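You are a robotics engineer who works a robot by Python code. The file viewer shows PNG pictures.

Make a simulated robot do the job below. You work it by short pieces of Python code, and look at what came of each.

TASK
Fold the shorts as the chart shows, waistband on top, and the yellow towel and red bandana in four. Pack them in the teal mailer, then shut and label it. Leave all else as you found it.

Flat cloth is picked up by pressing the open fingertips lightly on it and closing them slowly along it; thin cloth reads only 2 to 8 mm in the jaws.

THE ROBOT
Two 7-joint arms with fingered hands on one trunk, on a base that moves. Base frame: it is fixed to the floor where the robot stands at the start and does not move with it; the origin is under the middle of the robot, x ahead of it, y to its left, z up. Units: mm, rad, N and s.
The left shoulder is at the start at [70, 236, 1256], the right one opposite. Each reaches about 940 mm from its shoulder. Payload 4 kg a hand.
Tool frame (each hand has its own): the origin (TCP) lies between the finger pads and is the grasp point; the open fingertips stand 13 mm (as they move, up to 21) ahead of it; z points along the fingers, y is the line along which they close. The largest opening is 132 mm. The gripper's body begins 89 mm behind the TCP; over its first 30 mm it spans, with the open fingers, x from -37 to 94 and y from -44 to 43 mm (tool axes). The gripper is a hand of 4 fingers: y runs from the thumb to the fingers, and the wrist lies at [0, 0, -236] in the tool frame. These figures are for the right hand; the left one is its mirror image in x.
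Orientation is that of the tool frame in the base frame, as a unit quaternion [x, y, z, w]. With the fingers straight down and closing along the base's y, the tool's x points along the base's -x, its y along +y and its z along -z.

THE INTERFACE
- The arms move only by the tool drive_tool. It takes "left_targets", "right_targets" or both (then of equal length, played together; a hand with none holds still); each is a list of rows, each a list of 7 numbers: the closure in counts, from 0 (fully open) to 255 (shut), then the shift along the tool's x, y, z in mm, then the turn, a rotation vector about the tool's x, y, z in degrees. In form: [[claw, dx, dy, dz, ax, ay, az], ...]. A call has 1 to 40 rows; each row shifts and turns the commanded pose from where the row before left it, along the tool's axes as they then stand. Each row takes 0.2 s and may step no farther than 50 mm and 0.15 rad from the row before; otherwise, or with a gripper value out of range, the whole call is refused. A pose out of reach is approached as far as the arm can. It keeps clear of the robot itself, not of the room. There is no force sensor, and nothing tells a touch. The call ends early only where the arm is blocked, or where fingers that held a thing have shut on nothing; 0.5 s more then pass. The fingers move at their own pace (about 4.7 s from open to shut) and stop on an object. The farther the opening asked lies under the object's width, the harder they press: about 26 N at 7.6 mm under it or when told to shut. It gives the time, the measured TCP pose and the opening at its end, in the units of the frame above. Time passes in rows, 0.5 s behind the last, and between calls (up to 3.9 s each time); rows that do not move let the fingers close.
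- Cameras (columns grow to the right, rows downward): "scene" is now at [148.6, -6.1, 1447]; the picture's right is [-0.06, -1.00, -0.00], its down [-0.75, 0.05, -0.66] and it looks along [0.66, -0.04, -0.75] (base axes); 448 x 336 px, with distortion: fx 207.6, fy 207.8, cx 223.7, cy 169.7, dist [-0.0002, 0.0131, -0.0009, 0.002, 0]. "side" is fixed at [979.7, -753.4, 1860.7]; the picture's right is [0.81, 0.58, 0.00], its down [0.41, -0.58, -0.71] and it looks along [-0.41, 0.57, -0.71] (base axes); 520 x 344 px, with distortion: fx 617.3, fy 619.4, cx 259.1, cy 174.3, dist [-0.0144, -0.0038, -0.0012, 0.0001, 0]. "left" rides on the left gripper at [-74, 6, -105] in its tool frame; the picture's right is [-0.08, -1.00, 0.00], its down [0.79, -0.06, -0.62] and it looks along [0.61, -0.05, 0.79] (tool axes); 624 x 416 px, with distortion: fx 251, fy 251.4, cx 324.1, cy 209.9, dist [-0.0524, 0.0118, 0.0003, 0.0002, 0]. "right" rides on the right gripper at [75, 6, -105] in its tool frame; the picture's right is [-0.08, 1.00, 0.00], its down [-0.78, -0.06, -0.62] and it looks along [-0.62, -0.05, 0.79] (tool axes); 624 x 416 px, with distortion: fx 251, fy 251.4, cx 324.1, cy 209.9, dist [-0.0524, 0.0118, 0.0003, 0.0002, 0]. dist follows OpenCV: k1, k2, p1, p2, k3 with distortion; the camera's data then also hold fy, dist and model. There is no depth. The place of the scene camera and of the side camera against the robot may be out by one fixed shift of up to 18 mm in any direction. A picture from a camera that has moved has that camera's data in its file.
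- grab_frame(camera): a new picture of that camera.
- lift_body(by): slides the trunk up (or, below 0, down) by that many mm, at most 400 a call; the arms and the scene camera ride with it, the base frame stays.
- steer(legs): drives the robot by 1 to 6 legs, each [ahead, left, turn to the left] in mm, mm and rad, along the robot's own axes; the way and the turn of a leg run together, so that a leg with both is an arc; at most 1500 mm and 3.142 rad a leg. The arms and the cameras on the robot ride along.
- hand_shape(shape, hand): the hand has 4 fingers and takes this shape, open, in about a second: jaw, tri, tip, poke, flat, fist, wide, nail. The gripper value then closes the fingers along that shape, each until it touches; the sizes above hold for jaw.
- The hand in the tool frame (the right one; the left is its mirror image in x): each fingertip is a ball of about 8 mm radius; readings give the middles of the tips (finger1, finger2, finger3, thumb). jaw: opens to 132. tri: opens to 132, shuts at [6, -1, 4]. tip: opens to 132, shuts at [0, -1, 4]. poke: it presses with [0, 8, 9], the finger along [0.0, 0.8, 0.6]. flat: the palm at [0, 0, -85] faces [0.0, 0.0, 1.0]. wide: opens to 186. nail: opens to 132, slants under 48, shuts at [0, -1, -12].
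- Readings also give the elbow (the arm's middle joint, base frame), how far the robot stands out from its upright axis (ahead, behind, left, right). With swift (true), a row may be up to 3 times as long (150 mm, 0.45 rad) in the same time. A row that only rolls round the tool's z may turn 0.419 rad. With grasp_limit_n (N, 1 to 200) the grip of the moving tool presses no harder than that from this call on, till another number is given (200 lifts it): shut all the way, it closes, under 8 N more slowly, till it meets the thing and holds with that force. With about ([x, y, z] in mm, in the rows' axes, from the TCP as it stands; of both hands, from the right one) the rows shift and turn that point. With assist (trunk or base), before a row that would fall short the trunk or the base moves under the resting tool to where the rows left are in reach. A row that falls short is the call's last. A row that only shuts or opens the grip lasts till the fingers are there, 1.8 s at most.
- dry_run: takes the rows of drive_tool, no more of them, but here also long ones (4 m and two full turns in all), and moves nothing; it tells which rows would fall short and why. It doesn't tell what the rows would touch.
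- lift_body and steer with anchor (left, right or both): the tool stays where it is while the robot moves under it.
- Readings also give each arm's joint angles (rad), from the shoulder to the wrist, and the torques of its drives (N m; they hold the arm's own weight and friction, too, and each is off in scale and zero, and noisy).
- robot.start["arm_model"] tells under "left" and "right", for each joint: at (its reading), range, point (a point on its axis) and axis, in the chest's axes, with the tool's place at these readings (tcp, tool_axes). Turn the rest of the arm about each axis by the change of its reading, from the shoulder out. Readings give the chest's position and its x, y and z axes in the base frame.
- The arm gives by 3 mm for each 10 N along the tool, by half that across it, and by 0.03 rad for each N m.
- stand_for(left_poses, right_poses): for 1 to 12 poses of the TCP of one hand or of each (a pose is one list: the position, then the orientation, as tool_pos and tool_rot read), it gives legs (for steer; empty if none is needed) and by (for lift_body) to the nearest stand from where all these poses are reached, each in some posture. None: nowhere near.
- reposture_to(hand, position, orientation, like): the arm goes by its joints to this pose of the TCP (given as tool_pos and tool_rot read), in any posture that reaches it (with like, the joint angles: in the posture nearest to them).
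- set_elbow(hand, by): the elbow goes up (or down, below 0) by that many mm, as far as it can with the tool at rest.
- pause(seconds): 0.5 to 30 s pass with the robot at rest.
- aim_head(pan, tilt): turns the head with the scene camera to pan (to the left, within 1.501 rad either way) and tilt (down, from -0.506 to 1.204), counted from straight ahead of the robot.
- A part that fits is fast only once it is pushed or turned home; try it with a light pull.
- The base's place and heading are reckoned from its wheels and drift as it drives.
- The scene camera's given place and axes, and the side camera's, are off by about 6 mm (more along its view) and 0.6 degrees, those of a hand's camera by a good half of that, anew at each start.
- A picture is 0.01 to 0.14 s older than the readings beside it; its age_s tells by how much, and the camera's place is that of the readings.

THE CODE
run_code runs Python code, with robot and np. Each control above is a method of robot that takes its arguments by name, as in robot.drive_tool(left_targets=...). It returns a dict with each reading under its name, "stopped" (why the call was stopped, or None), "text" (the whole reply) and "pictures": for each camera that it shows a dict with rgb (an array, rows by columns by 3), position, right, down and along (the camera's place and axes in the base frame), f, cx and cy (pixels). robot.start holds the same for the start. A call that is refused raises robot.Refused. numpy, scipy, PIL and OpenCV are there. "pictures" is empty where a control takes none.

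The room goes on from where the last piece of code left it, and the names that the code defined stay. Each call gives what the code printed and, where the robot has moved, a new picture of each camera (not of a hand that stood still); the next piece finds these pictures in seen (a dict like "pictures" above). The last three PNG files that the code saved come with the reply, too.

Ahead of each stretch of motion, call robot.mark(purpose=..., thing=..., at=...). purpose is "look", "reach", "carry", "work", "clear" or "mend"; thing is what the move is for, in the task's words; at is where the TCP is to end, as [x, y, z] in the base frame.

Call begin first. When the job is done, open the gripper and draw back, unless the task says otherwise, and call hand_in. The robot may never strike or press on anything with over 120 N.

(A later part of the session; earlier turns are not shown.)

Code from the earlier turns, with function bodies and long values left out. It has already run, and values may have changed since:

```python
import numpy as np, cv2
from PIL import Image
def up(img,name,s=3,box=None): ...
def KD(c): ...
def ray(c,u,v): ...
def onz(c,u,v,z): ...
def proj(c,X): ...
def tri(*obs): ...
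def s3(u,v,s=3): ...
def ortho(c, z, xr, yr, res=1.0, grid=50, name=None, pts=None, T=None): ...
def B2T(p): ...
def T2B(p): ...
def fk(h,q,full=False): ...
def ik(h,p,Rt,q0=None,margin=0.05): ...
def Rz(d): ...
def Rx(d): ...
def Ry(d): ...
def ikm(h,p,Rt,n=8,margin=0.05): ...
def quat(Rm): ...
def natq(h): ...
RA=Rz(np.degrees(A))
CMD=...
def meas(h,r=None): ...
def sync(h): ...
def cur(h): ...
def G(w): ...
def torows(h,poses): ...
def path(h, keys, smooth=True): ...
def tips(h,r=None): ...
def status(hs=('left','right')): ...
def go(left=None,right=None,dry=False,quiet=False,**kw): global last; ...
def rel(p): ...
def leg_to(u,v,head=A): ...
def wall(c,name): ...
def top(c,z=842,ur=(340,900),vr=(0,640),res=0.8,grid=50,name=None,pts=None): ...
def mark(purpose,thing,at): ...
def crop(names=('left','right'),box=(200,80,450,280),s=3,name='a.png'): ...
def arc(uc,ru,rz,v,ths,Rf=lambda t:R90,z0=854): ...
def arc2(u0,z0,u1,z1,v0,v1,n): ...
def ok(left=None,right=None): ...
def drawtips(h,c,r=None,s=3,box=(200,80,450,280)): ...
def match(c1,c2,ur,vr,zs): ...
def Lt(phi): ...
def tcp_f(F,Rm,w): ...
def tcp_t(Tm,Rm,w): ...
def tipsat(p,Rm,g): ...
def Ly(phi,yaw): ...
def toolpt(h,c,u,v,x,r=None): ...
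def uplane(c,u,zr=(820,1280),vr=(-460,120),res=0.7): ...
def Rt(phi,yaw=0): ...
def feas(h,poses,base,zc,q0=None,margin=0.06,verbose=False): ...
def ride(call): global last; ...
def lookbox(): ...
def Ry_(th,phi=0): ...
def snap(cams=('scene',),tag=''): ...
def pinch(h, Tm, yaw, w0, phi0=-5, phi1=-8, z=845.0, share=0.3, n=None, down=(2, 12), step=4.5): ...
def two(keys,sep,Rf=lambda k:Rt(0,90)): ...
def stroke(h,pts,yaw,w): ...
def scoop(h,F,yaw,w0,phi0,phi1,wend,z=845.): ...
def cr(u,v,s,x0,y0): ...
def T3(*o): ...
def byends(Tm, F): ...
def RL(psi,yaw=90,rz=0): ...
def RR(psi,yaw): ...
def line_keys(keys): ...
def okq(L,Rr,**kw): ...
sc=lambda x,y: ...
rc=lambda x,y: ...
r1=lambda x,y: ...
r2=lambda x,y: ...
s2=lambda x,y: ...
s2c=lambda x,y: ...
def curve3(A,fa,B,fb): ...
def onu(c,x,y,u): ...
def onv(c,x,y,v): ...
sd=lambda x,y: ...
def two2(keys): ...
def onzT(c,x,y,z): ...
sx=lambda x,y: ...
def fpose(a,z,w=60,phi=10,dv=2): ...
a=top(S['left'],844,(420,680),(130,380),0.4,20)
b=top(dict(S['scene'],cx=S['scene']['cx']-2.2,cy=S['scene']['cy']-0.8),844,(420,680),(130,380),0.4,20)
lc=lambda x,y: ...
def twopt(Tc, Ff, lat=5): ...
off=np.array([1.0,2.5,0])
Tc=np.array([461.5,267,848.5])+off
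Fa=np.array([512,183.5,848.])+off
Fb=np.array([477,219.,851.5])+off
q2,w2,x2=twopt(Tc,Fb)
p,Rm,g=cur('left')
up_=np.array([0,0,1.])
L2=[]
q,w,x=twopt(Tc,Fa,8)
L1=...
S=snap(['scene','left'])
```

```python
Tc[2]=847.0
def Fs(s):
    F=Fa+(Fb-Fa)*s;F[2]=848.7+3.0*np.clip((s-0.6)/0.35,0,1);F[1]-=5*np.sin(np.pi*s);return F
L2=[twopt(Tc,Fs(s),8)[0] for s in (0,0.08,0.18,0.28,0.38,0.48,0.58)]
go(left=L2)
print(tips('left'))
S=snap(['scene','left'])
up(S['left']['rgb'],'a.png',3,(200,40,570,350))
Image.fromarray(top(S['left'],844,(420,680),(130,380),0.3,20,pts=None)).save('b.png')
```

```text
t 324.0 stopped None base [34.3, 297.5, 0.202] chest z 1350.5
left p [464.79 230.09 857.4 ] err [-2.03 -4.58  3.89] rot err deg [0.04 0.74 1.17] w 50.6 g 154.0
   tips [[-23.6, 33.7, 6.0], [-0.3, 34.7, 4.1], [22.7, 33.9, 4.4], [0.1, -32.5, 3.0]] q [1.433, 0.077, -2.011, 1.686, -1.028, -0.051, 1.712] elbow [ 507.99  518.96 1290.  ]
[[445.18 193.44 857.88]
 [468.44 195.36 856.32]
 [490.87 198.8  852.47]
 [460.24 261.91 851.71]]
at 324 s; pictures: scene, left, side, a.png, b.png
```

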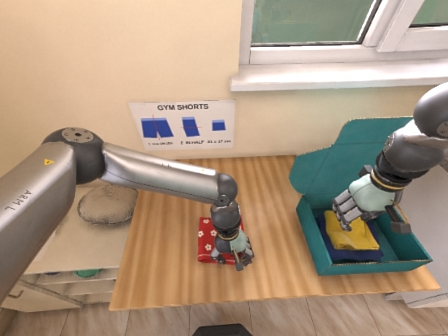

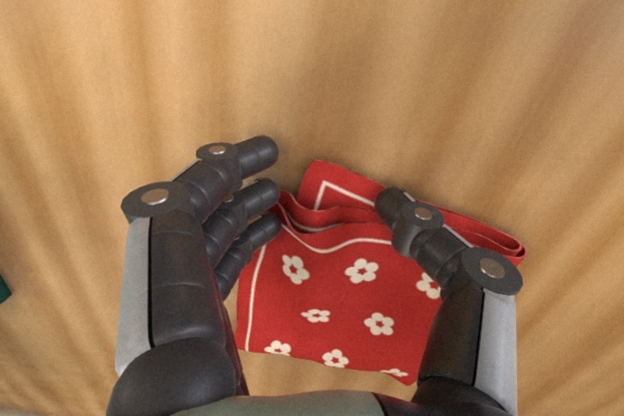

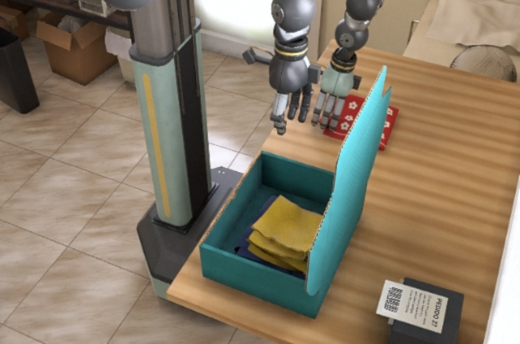

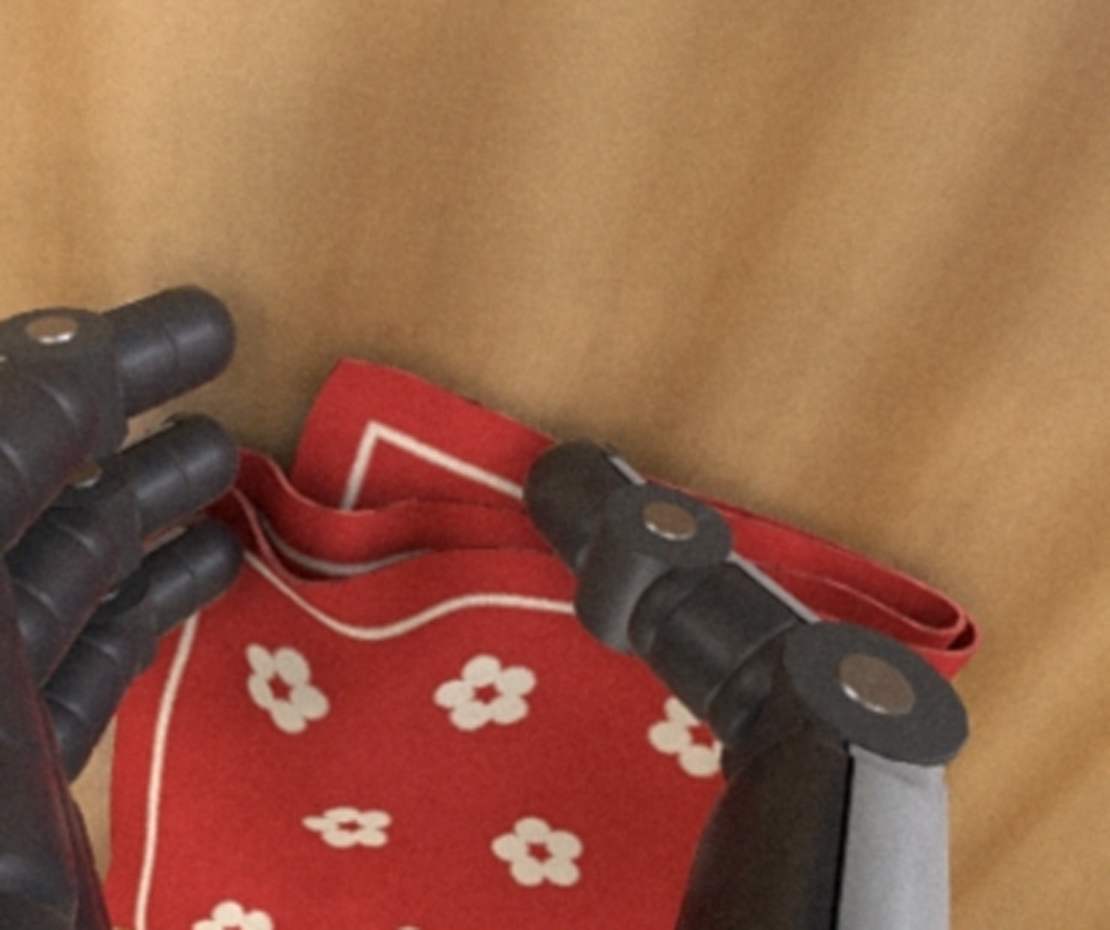

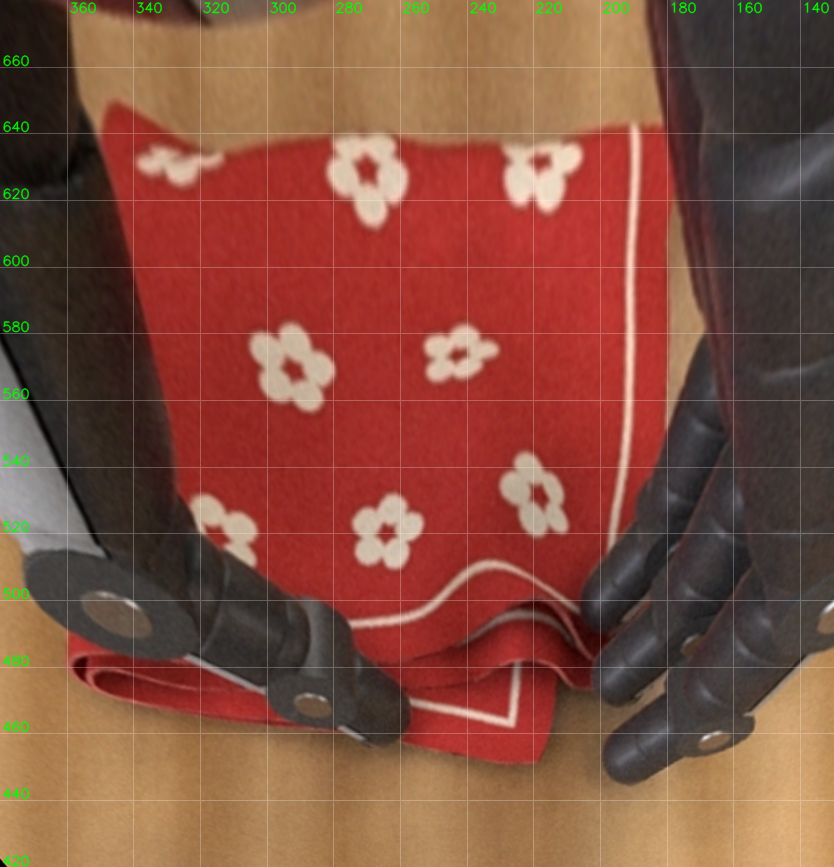

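```python
F1=Fs(0.58);F2=np.array([518,172,848.3])+off
L2=[twopt(Tc,F1+(F2-F1)*s,8)[0] for s in np.linspace(0.14,1,8)]
q=L2[-1]
Rh=Rt(4,180)
L2+=[(q[0]+[0,0,8],q[1],q[2])]
keep=dict(CMD['left'])
import copy
def cont(h,prev,keys):
    # path that goes on from the last pose of prev
    sv=copy.deepcopy(CMD[h]);CMD[h]['p']=T2B(prev[-1][0]);CMD[h]['R']=RA@prev[-1][1];CMD[h]['g']=prev[-1][2]
    out=path(h,keys);CMD[h].update(sv);return prev+out
L2=cont('left',L2,[(2,q[0]+[15,-8,28],None,G(68)),(3,[555,192,900],Rh,G(50))])
m,t=okq(L2,None);print(m,t)
if t[0].startswith('every') and m[0][1]<8.5:
    go(left=L2)
    S=snap(['scene','left'])
    a=top(S['left'],844,(420,680),(130,380),0.4,20);b=top(dict(S['scene'],cx=S['scene']['cx']-2.2,cy=S['scene']['cy']-0.8),844,(420,680),(130,380),0.4,20)
    Image.fromarray(np.hstack([a,b])).save('a.png')
```

```text
[(np.float64(26.6), np.float64(7.3))] ['every row is in reach']
t 327.3 stopped None base [34.3, 297.5, 0.202] chest z 1353.5
left p [554.33 190.24 900.8 ] err [-0.67 -1.76  0.8 ] rot err deg [0.22 0.68 0.98] w 53.6 g 158.0
   tips [[-22.8, 35.0, 5.0], [0.8, 36.4, 5.9], [23.1, 34.7, 5.3], [-0.7, -37.2, 4.4]] q [1.557, -0.208, -2.035, 1.318, -1.19, 0.106, 1.562] elbow [ 497.66  421.11 1334.9 ]
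at 327 s; pictures: scene, left, side, a.png
```

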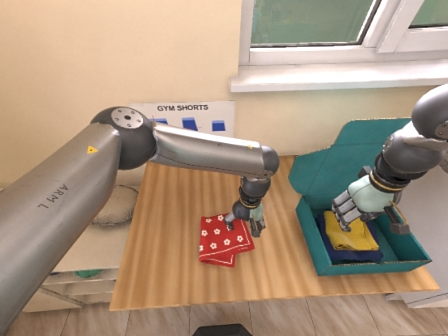

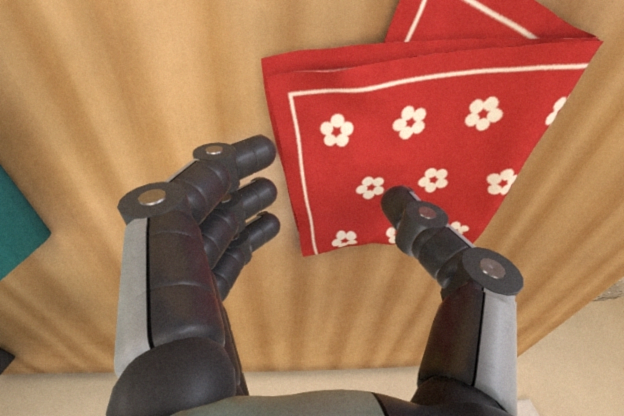

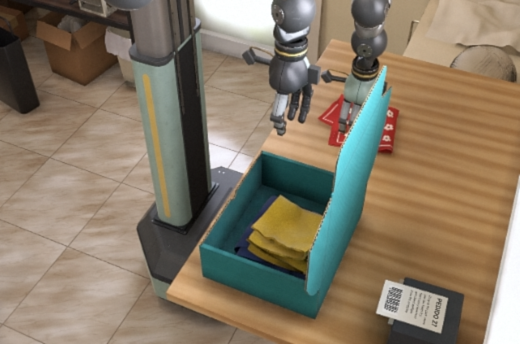

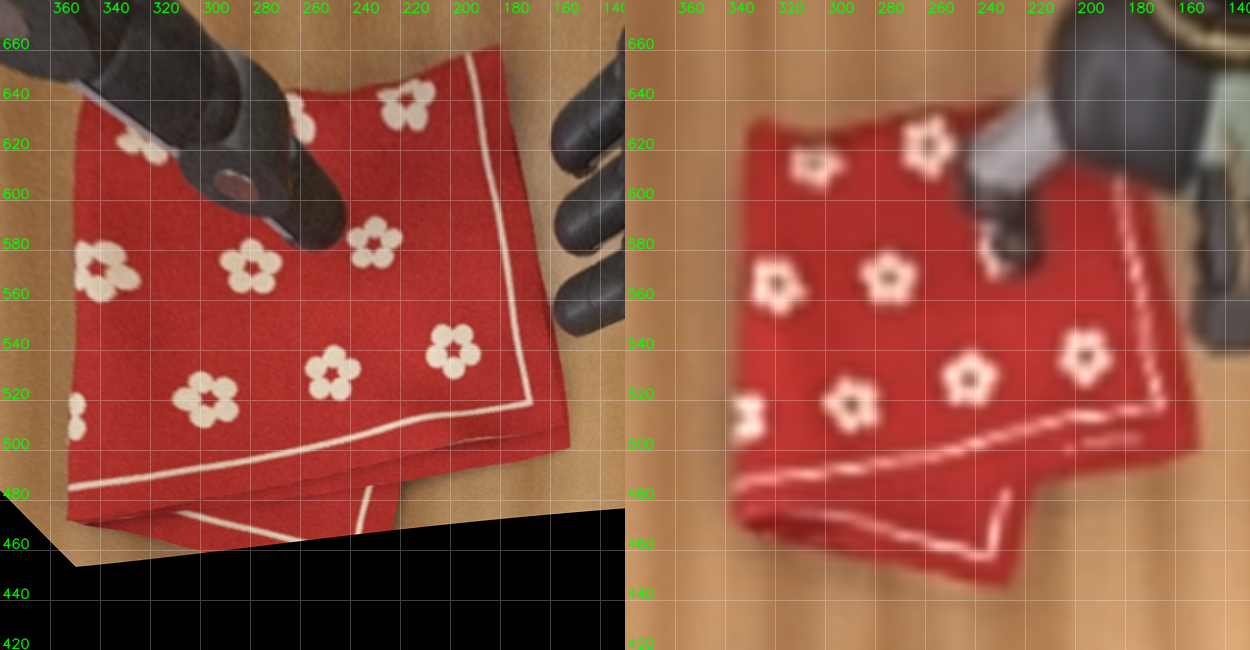

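```python
P=scoop('left',(584.6,160.0),190.3,27,1,3,3,z=845.)
R0=Rt(1,190.3)
L=path('left',[(3,tcp_f([582,155,875],R0,36),R0,G(34)),(1,tcp_f([584.6,159,862],R0,29),R0,G(28))])+P[1:]
L=[(a,b,min(c,253)) for a,b,c in L]
m,t=okq(L,None);print(m,t)
if t[0].startswith('every') and m[0][1]<8.5:
    mark('mend','red bandana',L[-1][0])
    go(left=L,grasp_limit_n=10)
    S=snap(['scene','left'])
    up(S['left']['rgb'],'a.png',3,(180,20,550,330))
    up(S['left']['rgb'],'c.png',8,(270,130,390,260))
```

```text
[(np.float64(13.5), np.float64(3.6))] ['every row is in reach']
t 330.8 stopped None base [34.3, 297.5, 0.202] chest z 1346.1
left p [577.98 191.93 853.3 ] err [-0.59 -1.27  1.78] rot err deg [0.28 0.31 1.  ] w 10.8 g 253.0
   tips [[-23.1, 9.3, 3.9], [-0.1, 10.8, 4.4], [22.9, 10.0, 5.0], [-0.2, -8.5, -0.6]] q [1.454, -0.225, -2.059, 1.14, -1.157, 0.087, 1.606] elbow [ 492.4   415.98 1293.  ]
at 331 s; pictures: scene, left, side, a.png, c.png
```

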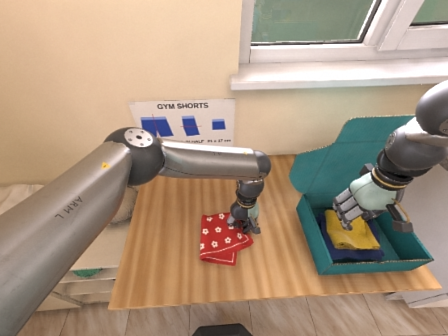

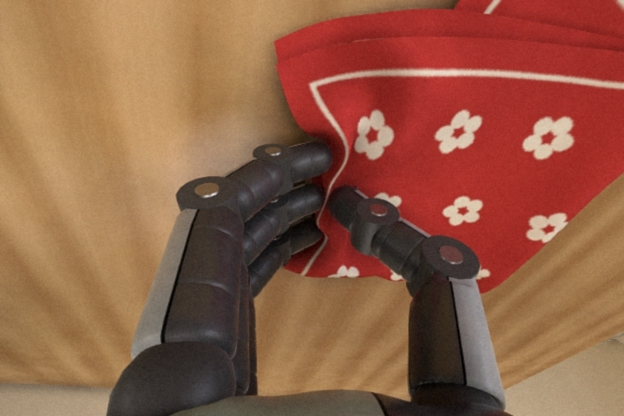

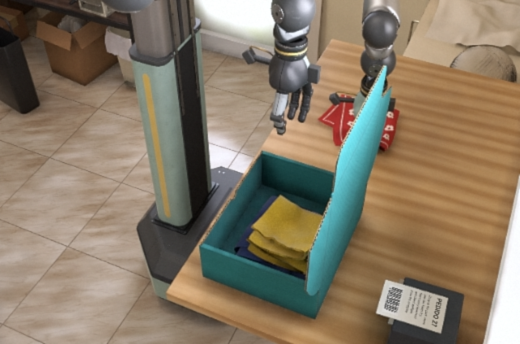

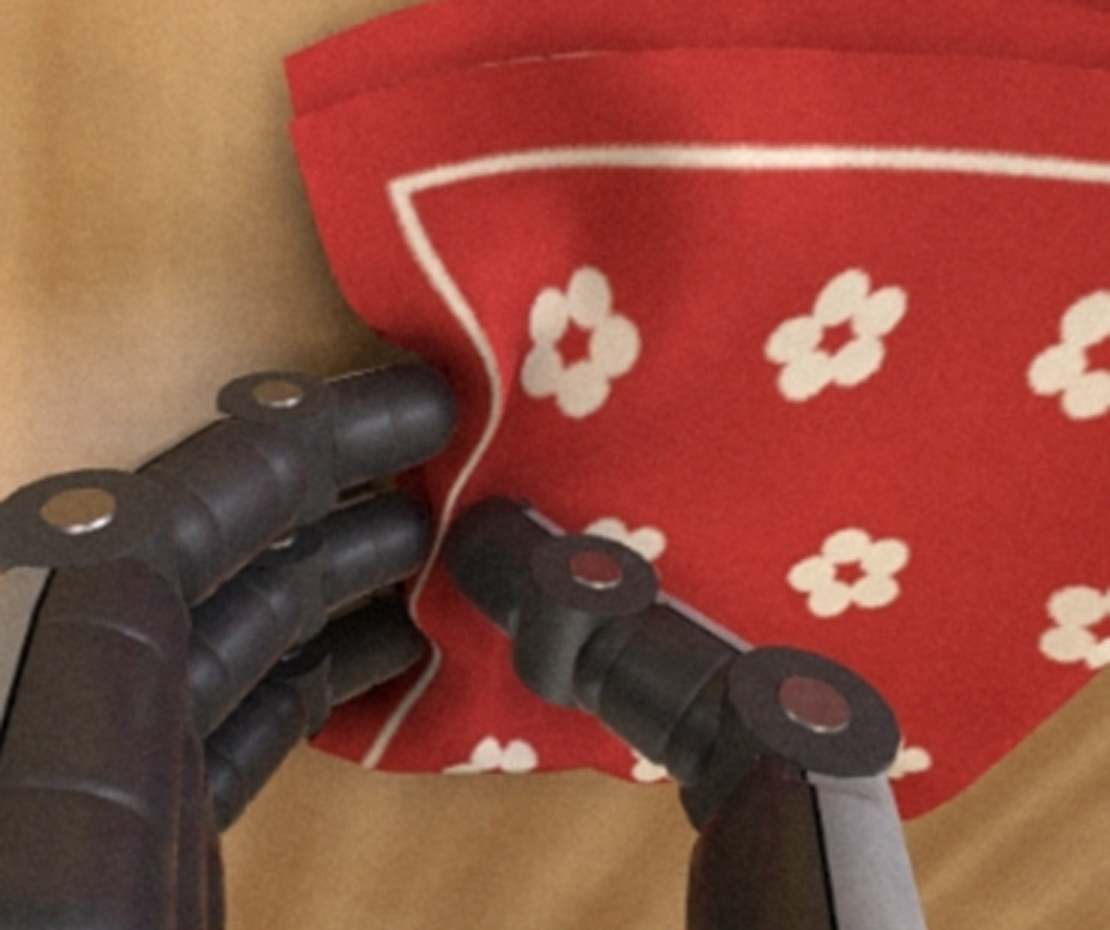

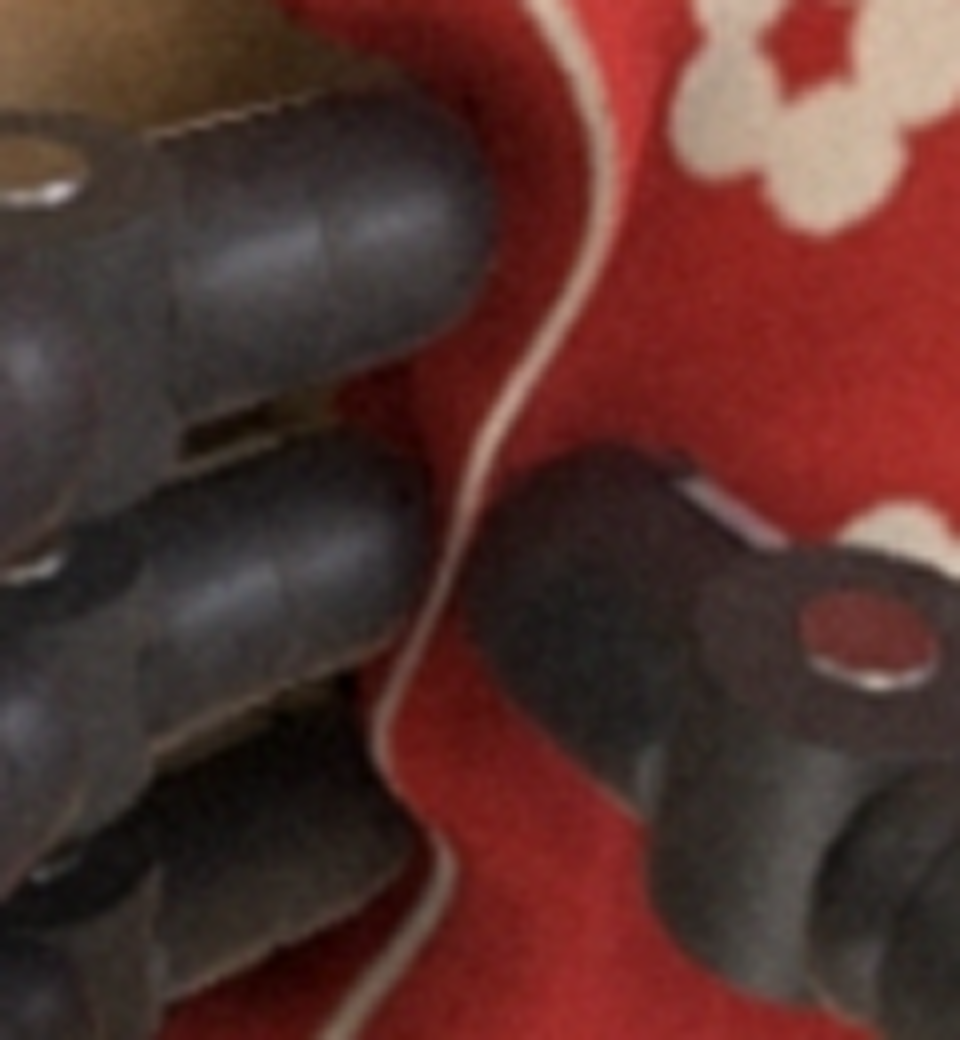

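```python
p,Rm,g=cur('left')
L=path('left',[(2,p+[0,2,10],None,254),(2,p+[-2,12,35],Rt(2,188),254)])
go(left=L,grasp_limit_n=10)
S=snap(['scene','left','side'])
up(S['left']['rgb'],'a.png',3,(180,20,550,330))
up(S['side']['rgb'],'b.png',12,(315,90,405,160))
```

```text
t 333.3 stopped None base [34.3, 297.5, 0.202] chest z 1346.7
left p [575.89 203.92 886.6 ] err [-0.68 -1.29  0.08] rot err deg [0.   0.67 0.94] w 5.9 g 254.0
   tips [[-23.1, 6.3, 3.1], [0.0, 10.6, 5.1], [22.6, 6.7, 2.8], [0.6, -6.6, 0.6]] q [1.529, -0.145, -2.021, 1.29, -1.166, 0.091, 1.616] elbow [ 502.82  442.4  1319.1 ]
at 333 s; pictures: scene, left, side, a.png, b.png
```

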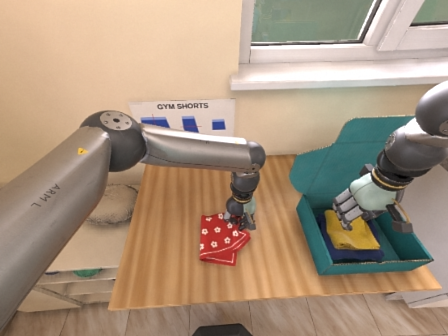

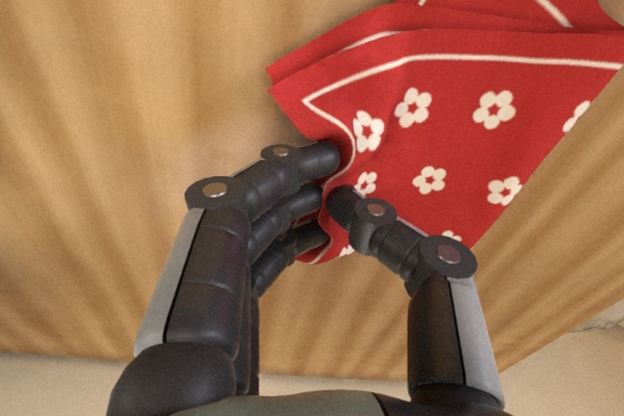

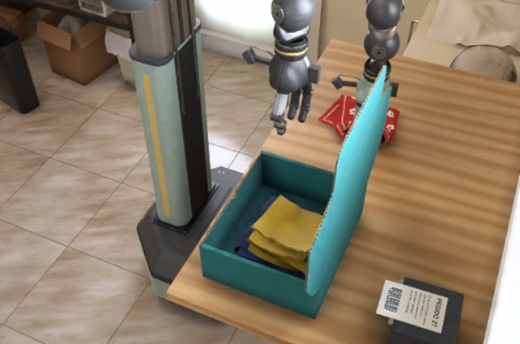

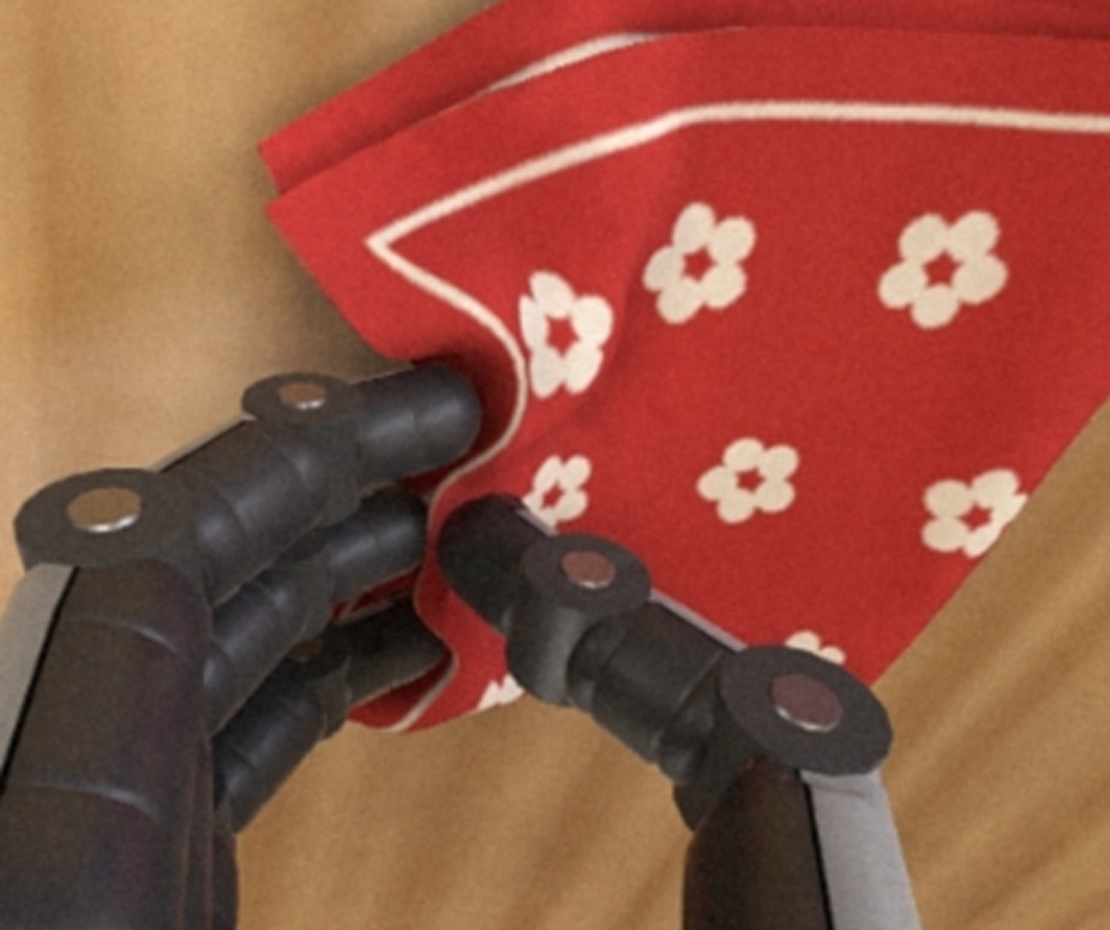

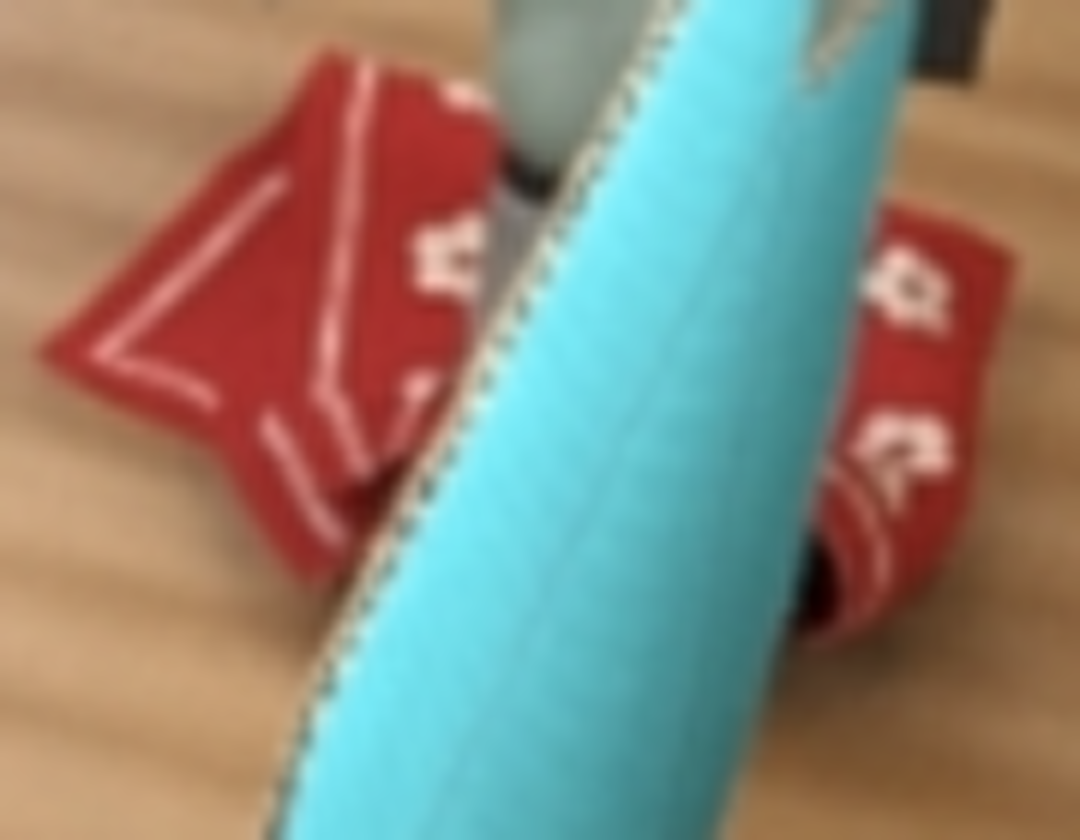

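```python
L=path('left',[(2,[572,245,925],Rt(0,182),254),(2,[566,295,955],Rt(-2,174),254),(2,[558,335,968],Rt(-2,168),254)])
m,t=okq(L,None);print(m,t)
go(left=L,grasp_limit_n=10)
S=snap(['scene','left','side','right'])
up(S['left']['rgb'],'a.png',3,(130,20,500,330))
up(S['side']['rgb'],'b.png',10,(310,50,410,160))
up(S['scene']['rgb'],'c.png',10,(170,185,270,280))
```

```text
[(np.float64(30.3), np.float64(4.1))] ['every row is in reach']
t 335.3 stopped None base [34.3, 297.5, 0.202] chest z 1348.4
left p [556.23 333.27 967.8 ] err [-1.77 -1.73 -0.2 ] rot err deg [0.06 0.59 0.87] w 0.0 g 254.0
   tips [[-23.1, 1.5, 2.9], [0.9, 11.3, 5.6], [23.2, 3.7, 4.0], [-0.1, -6.0, 2.4]] q [1.733, 0.316, -1.993, 1.85, -1.14, 0.065, 1.323] elbow [ 501.54  601.02 1391.  ]
at 336 s; pictures: scene, left, side, a.png, b.png, c.png
```

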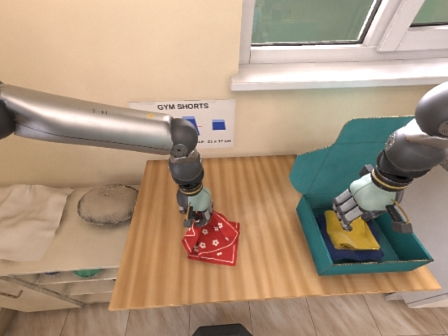

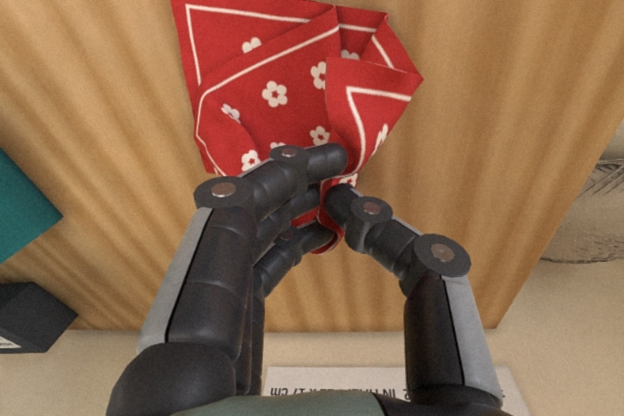

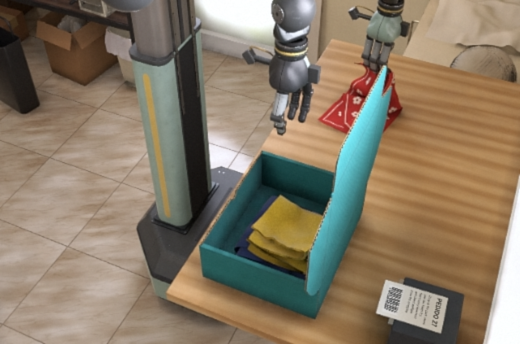

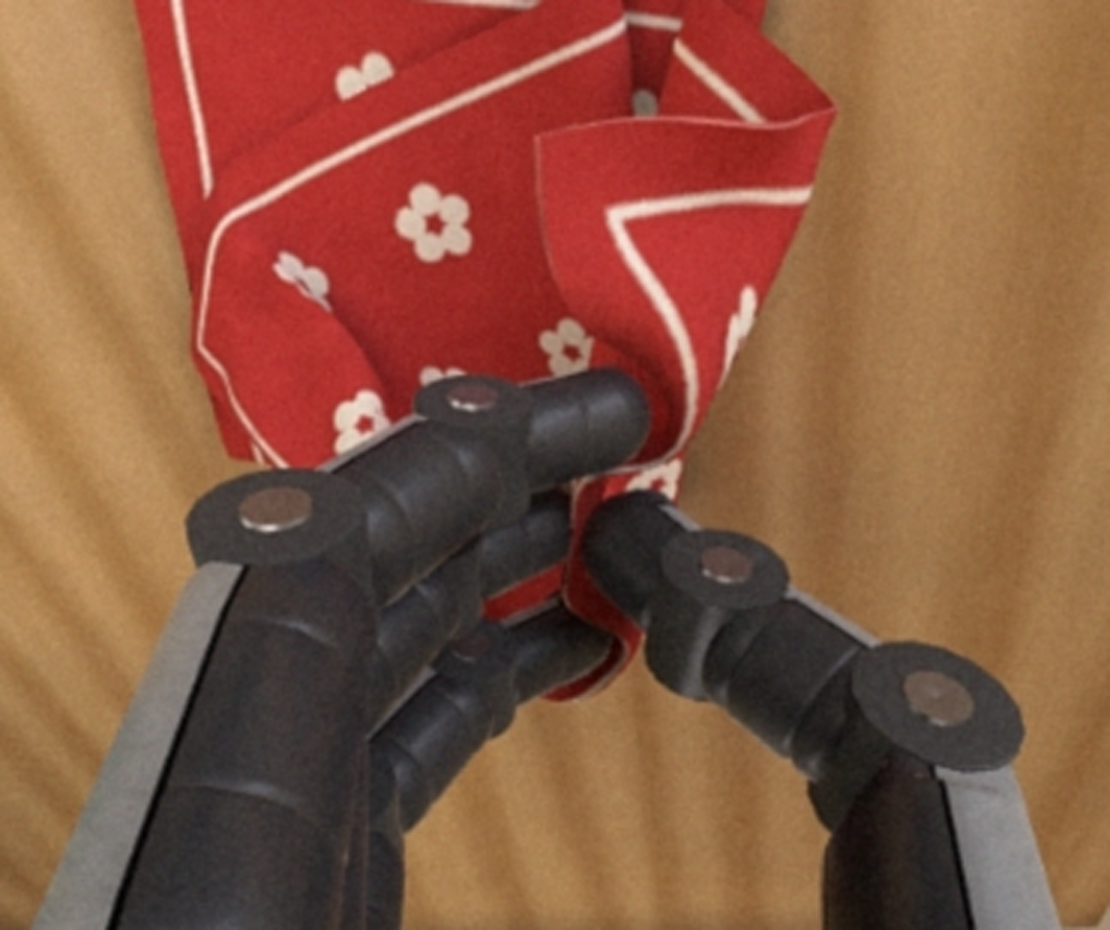

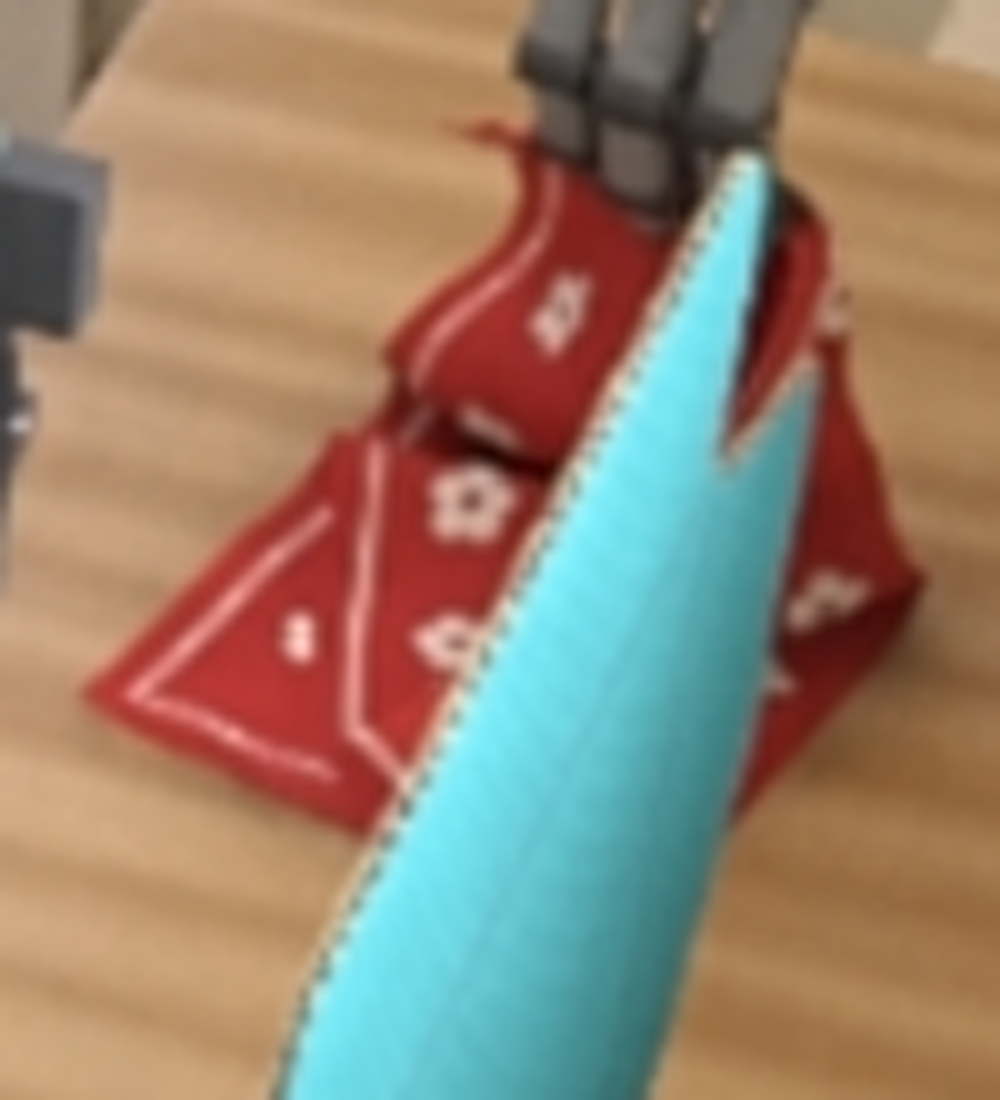

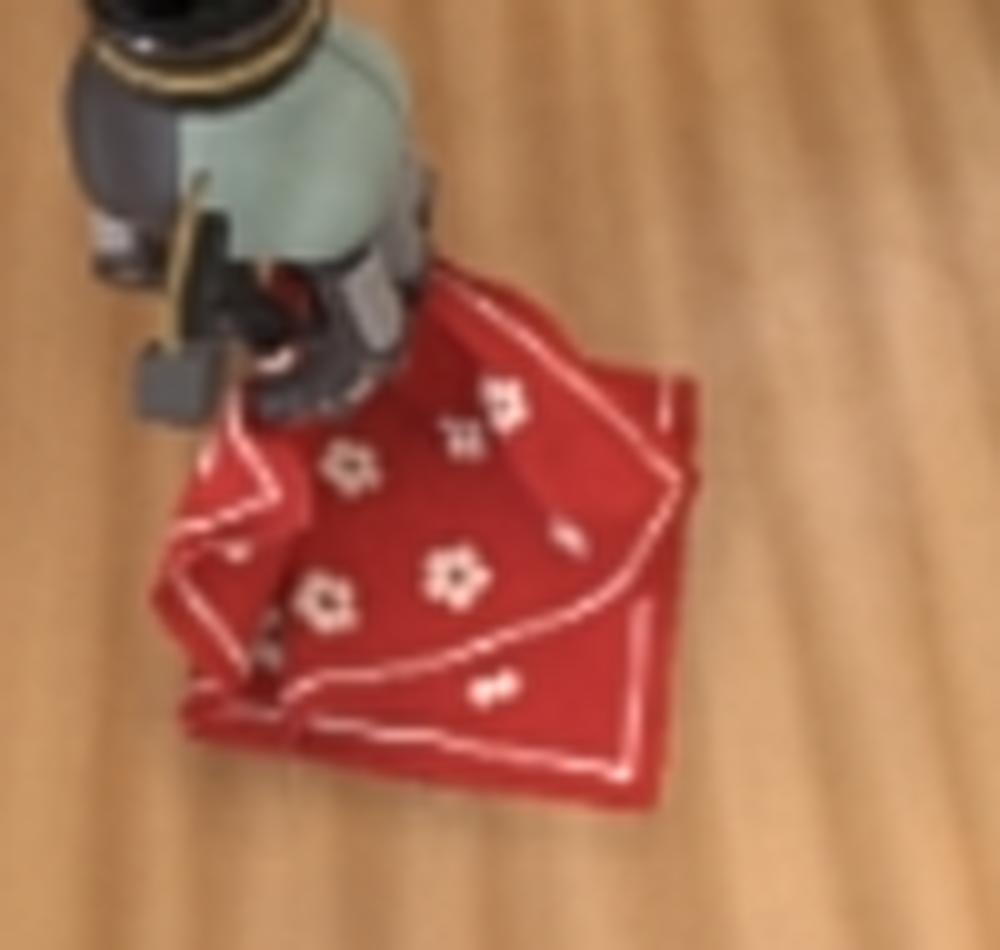

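```python
L=path('left',[(2,[568,390,950],Rt(-6,168),254),(2,[580,435,915],Rt(-12,168),254),(1,[584,450,895],Rt(-14,168),254),(3,[585,455,897],Rt(-14,168),G(16)),(2,[585,455,940],Rt(-8,165),G(27))])
m,t=okq(L,None);print(m,t)
mark('mend','red bandana',L[4][0])
go(left=L,grasp_limit_n=10)
S=snap(['scene','left','side','right'])
a=top(S['left'],843,(420,700),(150,540),0.5,20);b=top(dict(S['scene'],cx=S['scene']['cx']-2.2,cy=S['scene']['cy']-0.8),843,(420,700),(150,540),0.5,20)
Image.fromarray(np.vstack([a,b])).save('a.png')
```

```text
[(np.float64(30.1), np.float64(3.4))] ['every row is in reach']
t 339.1 stopped None base [34.3, 297.5, 0.202] chest z 1345.2
left p [581.35 453.99 940.3 ] err [-3.65 -1.01  0.3 ] rot err deg [0.18 0.39 0.98] w 25.7 g 203.0
   tips [[-23.2, 21.2, 4.9], [0.6, 21.3, 4.8], [22.5, 21.6, 4.9], [0.2, -21.8, 4.0]] q [1.733, 0.658, -2.107, 1.854, -1.011, 0.094, 0.923] elbow [ 454.85  711.   1377.1 ]
at 339 s; pictures: scene, left, side, a.png
```

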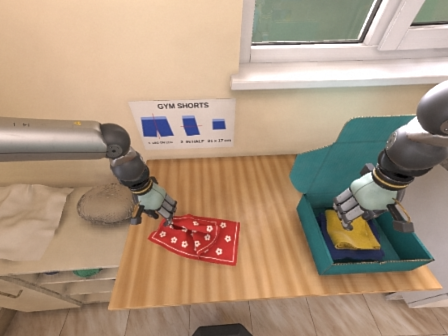

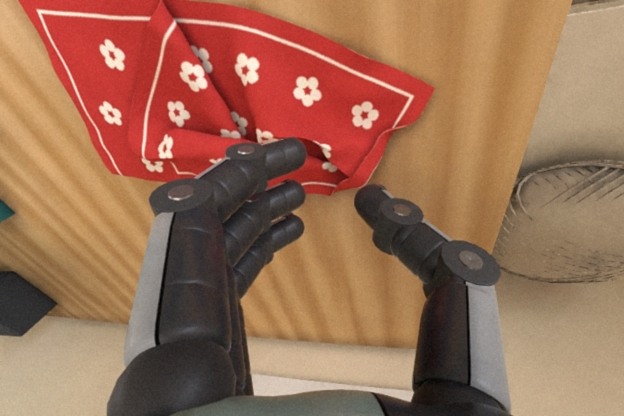

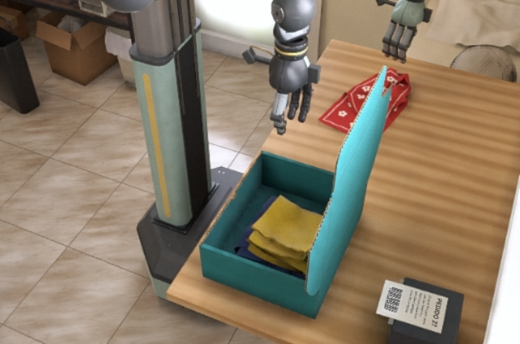

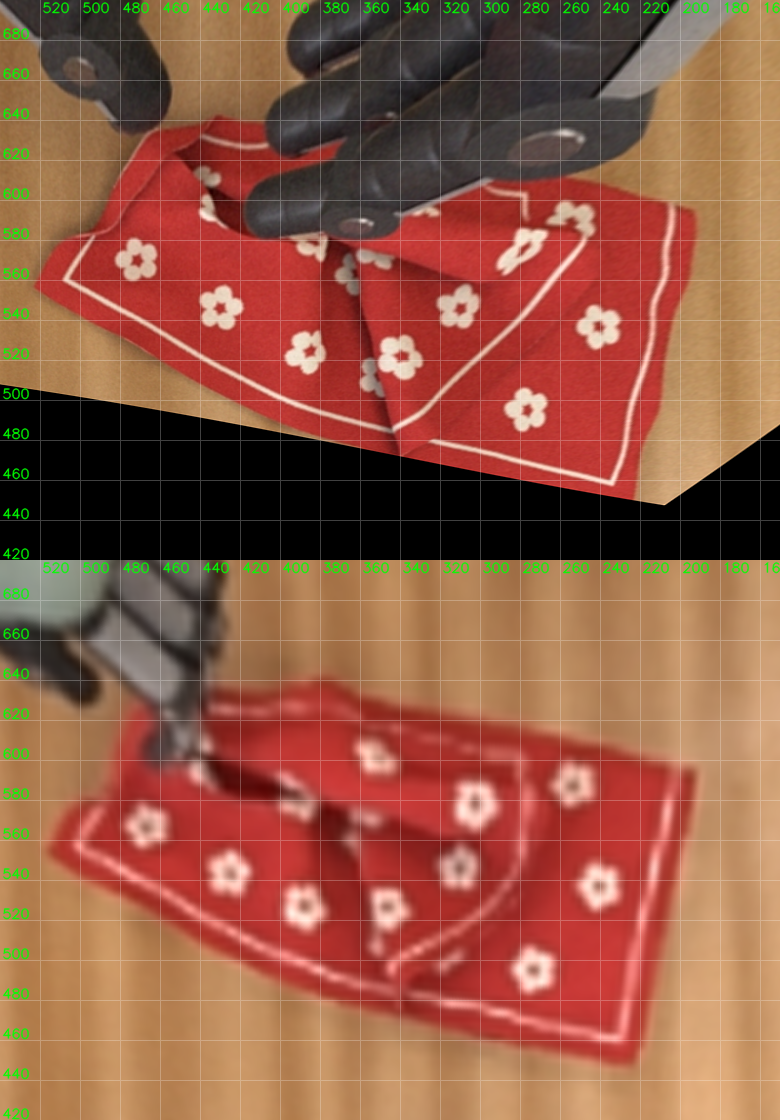

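```python
R0=Rt(-1.5,-12)
Rr=path('right',[(4,[470,100,1010],Rt(2,-6),G(30)),(3,[474,215,920],R0,G(28)),(2,tcp_t([472.5,209.5,870],R0,28),R0,G(28))])
L=path('left',[(4,[615,440,975],Rt(-4,85),G(28)),(5,[640,385,985],Rt(-2,-12),G(28))])
m,t=okq(L,Rr,swift=True);print(m,t)
if t[0].startswith('every'):
    mark('reach','red bandana',tcp_t([472.5,209.5,845],R0,28))
    go(left=L,right=Rr,swift=True)
    print(tips('right'))
    S=snap(['scene','right'])
    Image.fromarray(top(S['right'],842,(430,620),(160,300),0.2,10)).save('a.png')
```

```text
[(np.float64(15.0), np.float64(20.0)), (np.float64(54.5), np.float64(2.3))] ['every row is in reach']
t 342.1 stopped None base [34.3, 297.6, 0.202] chest z 1345.5
left p [638.06 384.11 984.2 ] err [-1.94 -0.89 -0.8 ] rot err deg [-0.11  0.83  0.78] w 27.5 g 201.0
   tips [[-23.4, 22.3, 4.7], [0.6, 21.3, 4.8], [23.2, 22.2, 5.0], [0.5, -24.2, 3.6]] q [1.904, 0.25, -2.232, 1.641, -1.009, 0.281, -1.977] elbow [ 494.41  582.08 1440.  ]
right p [477.12 231.4  875.4 ] err [-0.25 -0.99  1.29] rot err deg [-0.26 -0.06 -0.03] w 28.6 g 201.0
   tips [[23.1, 21.9, 4.9], [0.2, 22.6, 5.0], [-23.5, 22.1, 5.2], [-0.6, -23.5, 3.2]] q [1.611, 0.25, -2.164, 1.988, -0.991, -0.202, 1.876] elbow [ 507.55  -11.15 1341.9 ]
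[[459.12 257.73 870.94]
 [481.67 253.65 870.9 ]
 [504.74 248.22 870.73]
 [472.83 208.36 871.68]]
at 342 s; pictures: scene, right, left, side, a.png
```

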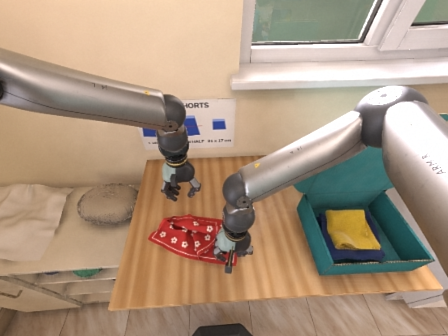

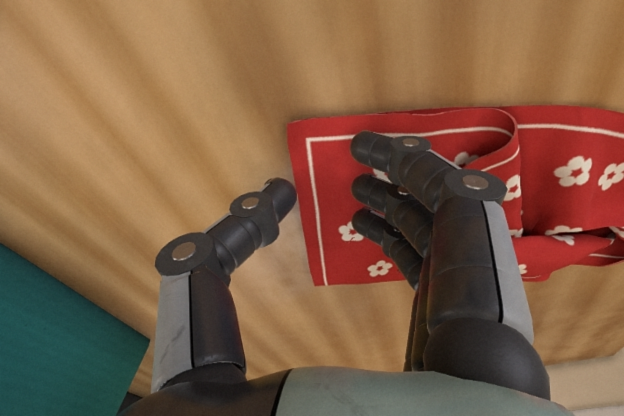

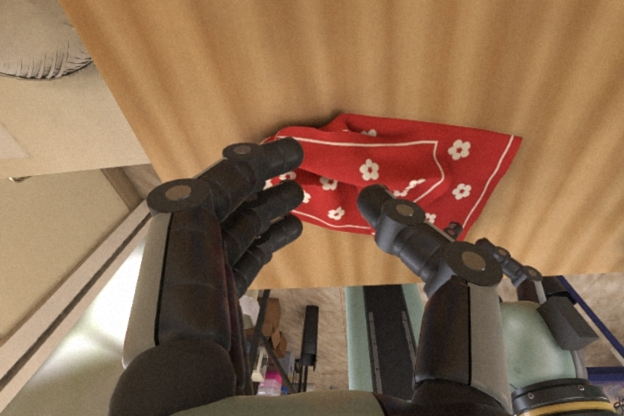

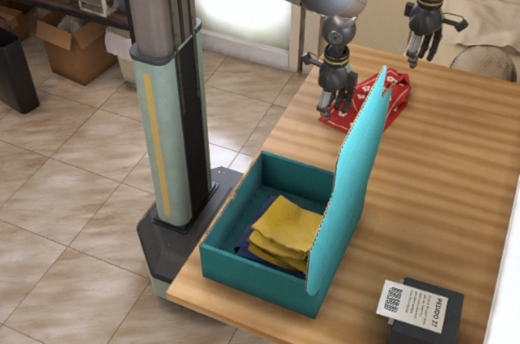

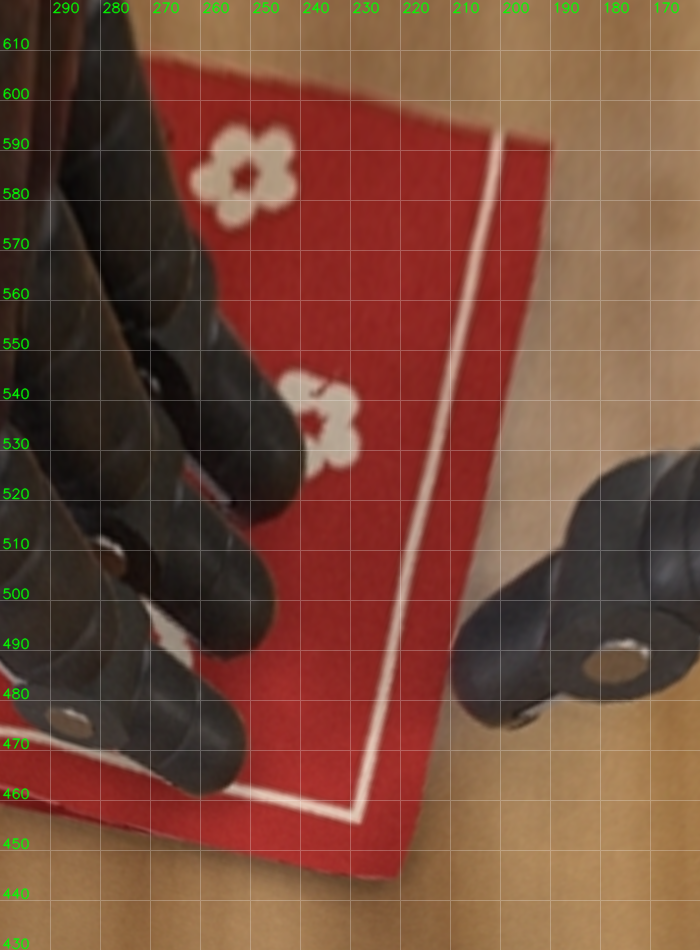

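```python
P=pinch('right',(467,205.5),-12,28,phi0=-2,phi1=-4,z=844.5,share=0.35,down=(1,11))
go(right=P,grasp_limit_n=10)
print(tips('right'))
S=snap(['scene','right'])
up(S['right']['rgb'],'a.png',6,(240,110,420,290))
```

```text
t 345.0 stopped None base [34.3, 297.6, 0.202] chest z 1346.1
right p [472.48 232.68 852.  ] err [-0.1   0.93  2.51] rot err deg [0.4  0.15 0.21] w 9.2 g 255.0
   tips [[23.2, 8.9, 3.2], [-0.2, 10.6, 4.6], [-22.9, 8.6, 4.4], [0.5, -7.1, -1.0]] q [1.56, 0.278, -2.203, 1.974, -0.904, -0.262, 1.81] elbow [ 504.32  -21.72 1324.1 ]
[[451.63 246.34 849.58]
 [474.9  243.33 848.22]
 [496.71 236.72 848.17]
 [470.53 225.77 852.46]]
at 345 s; pictures: scene, right, side, a.png
```

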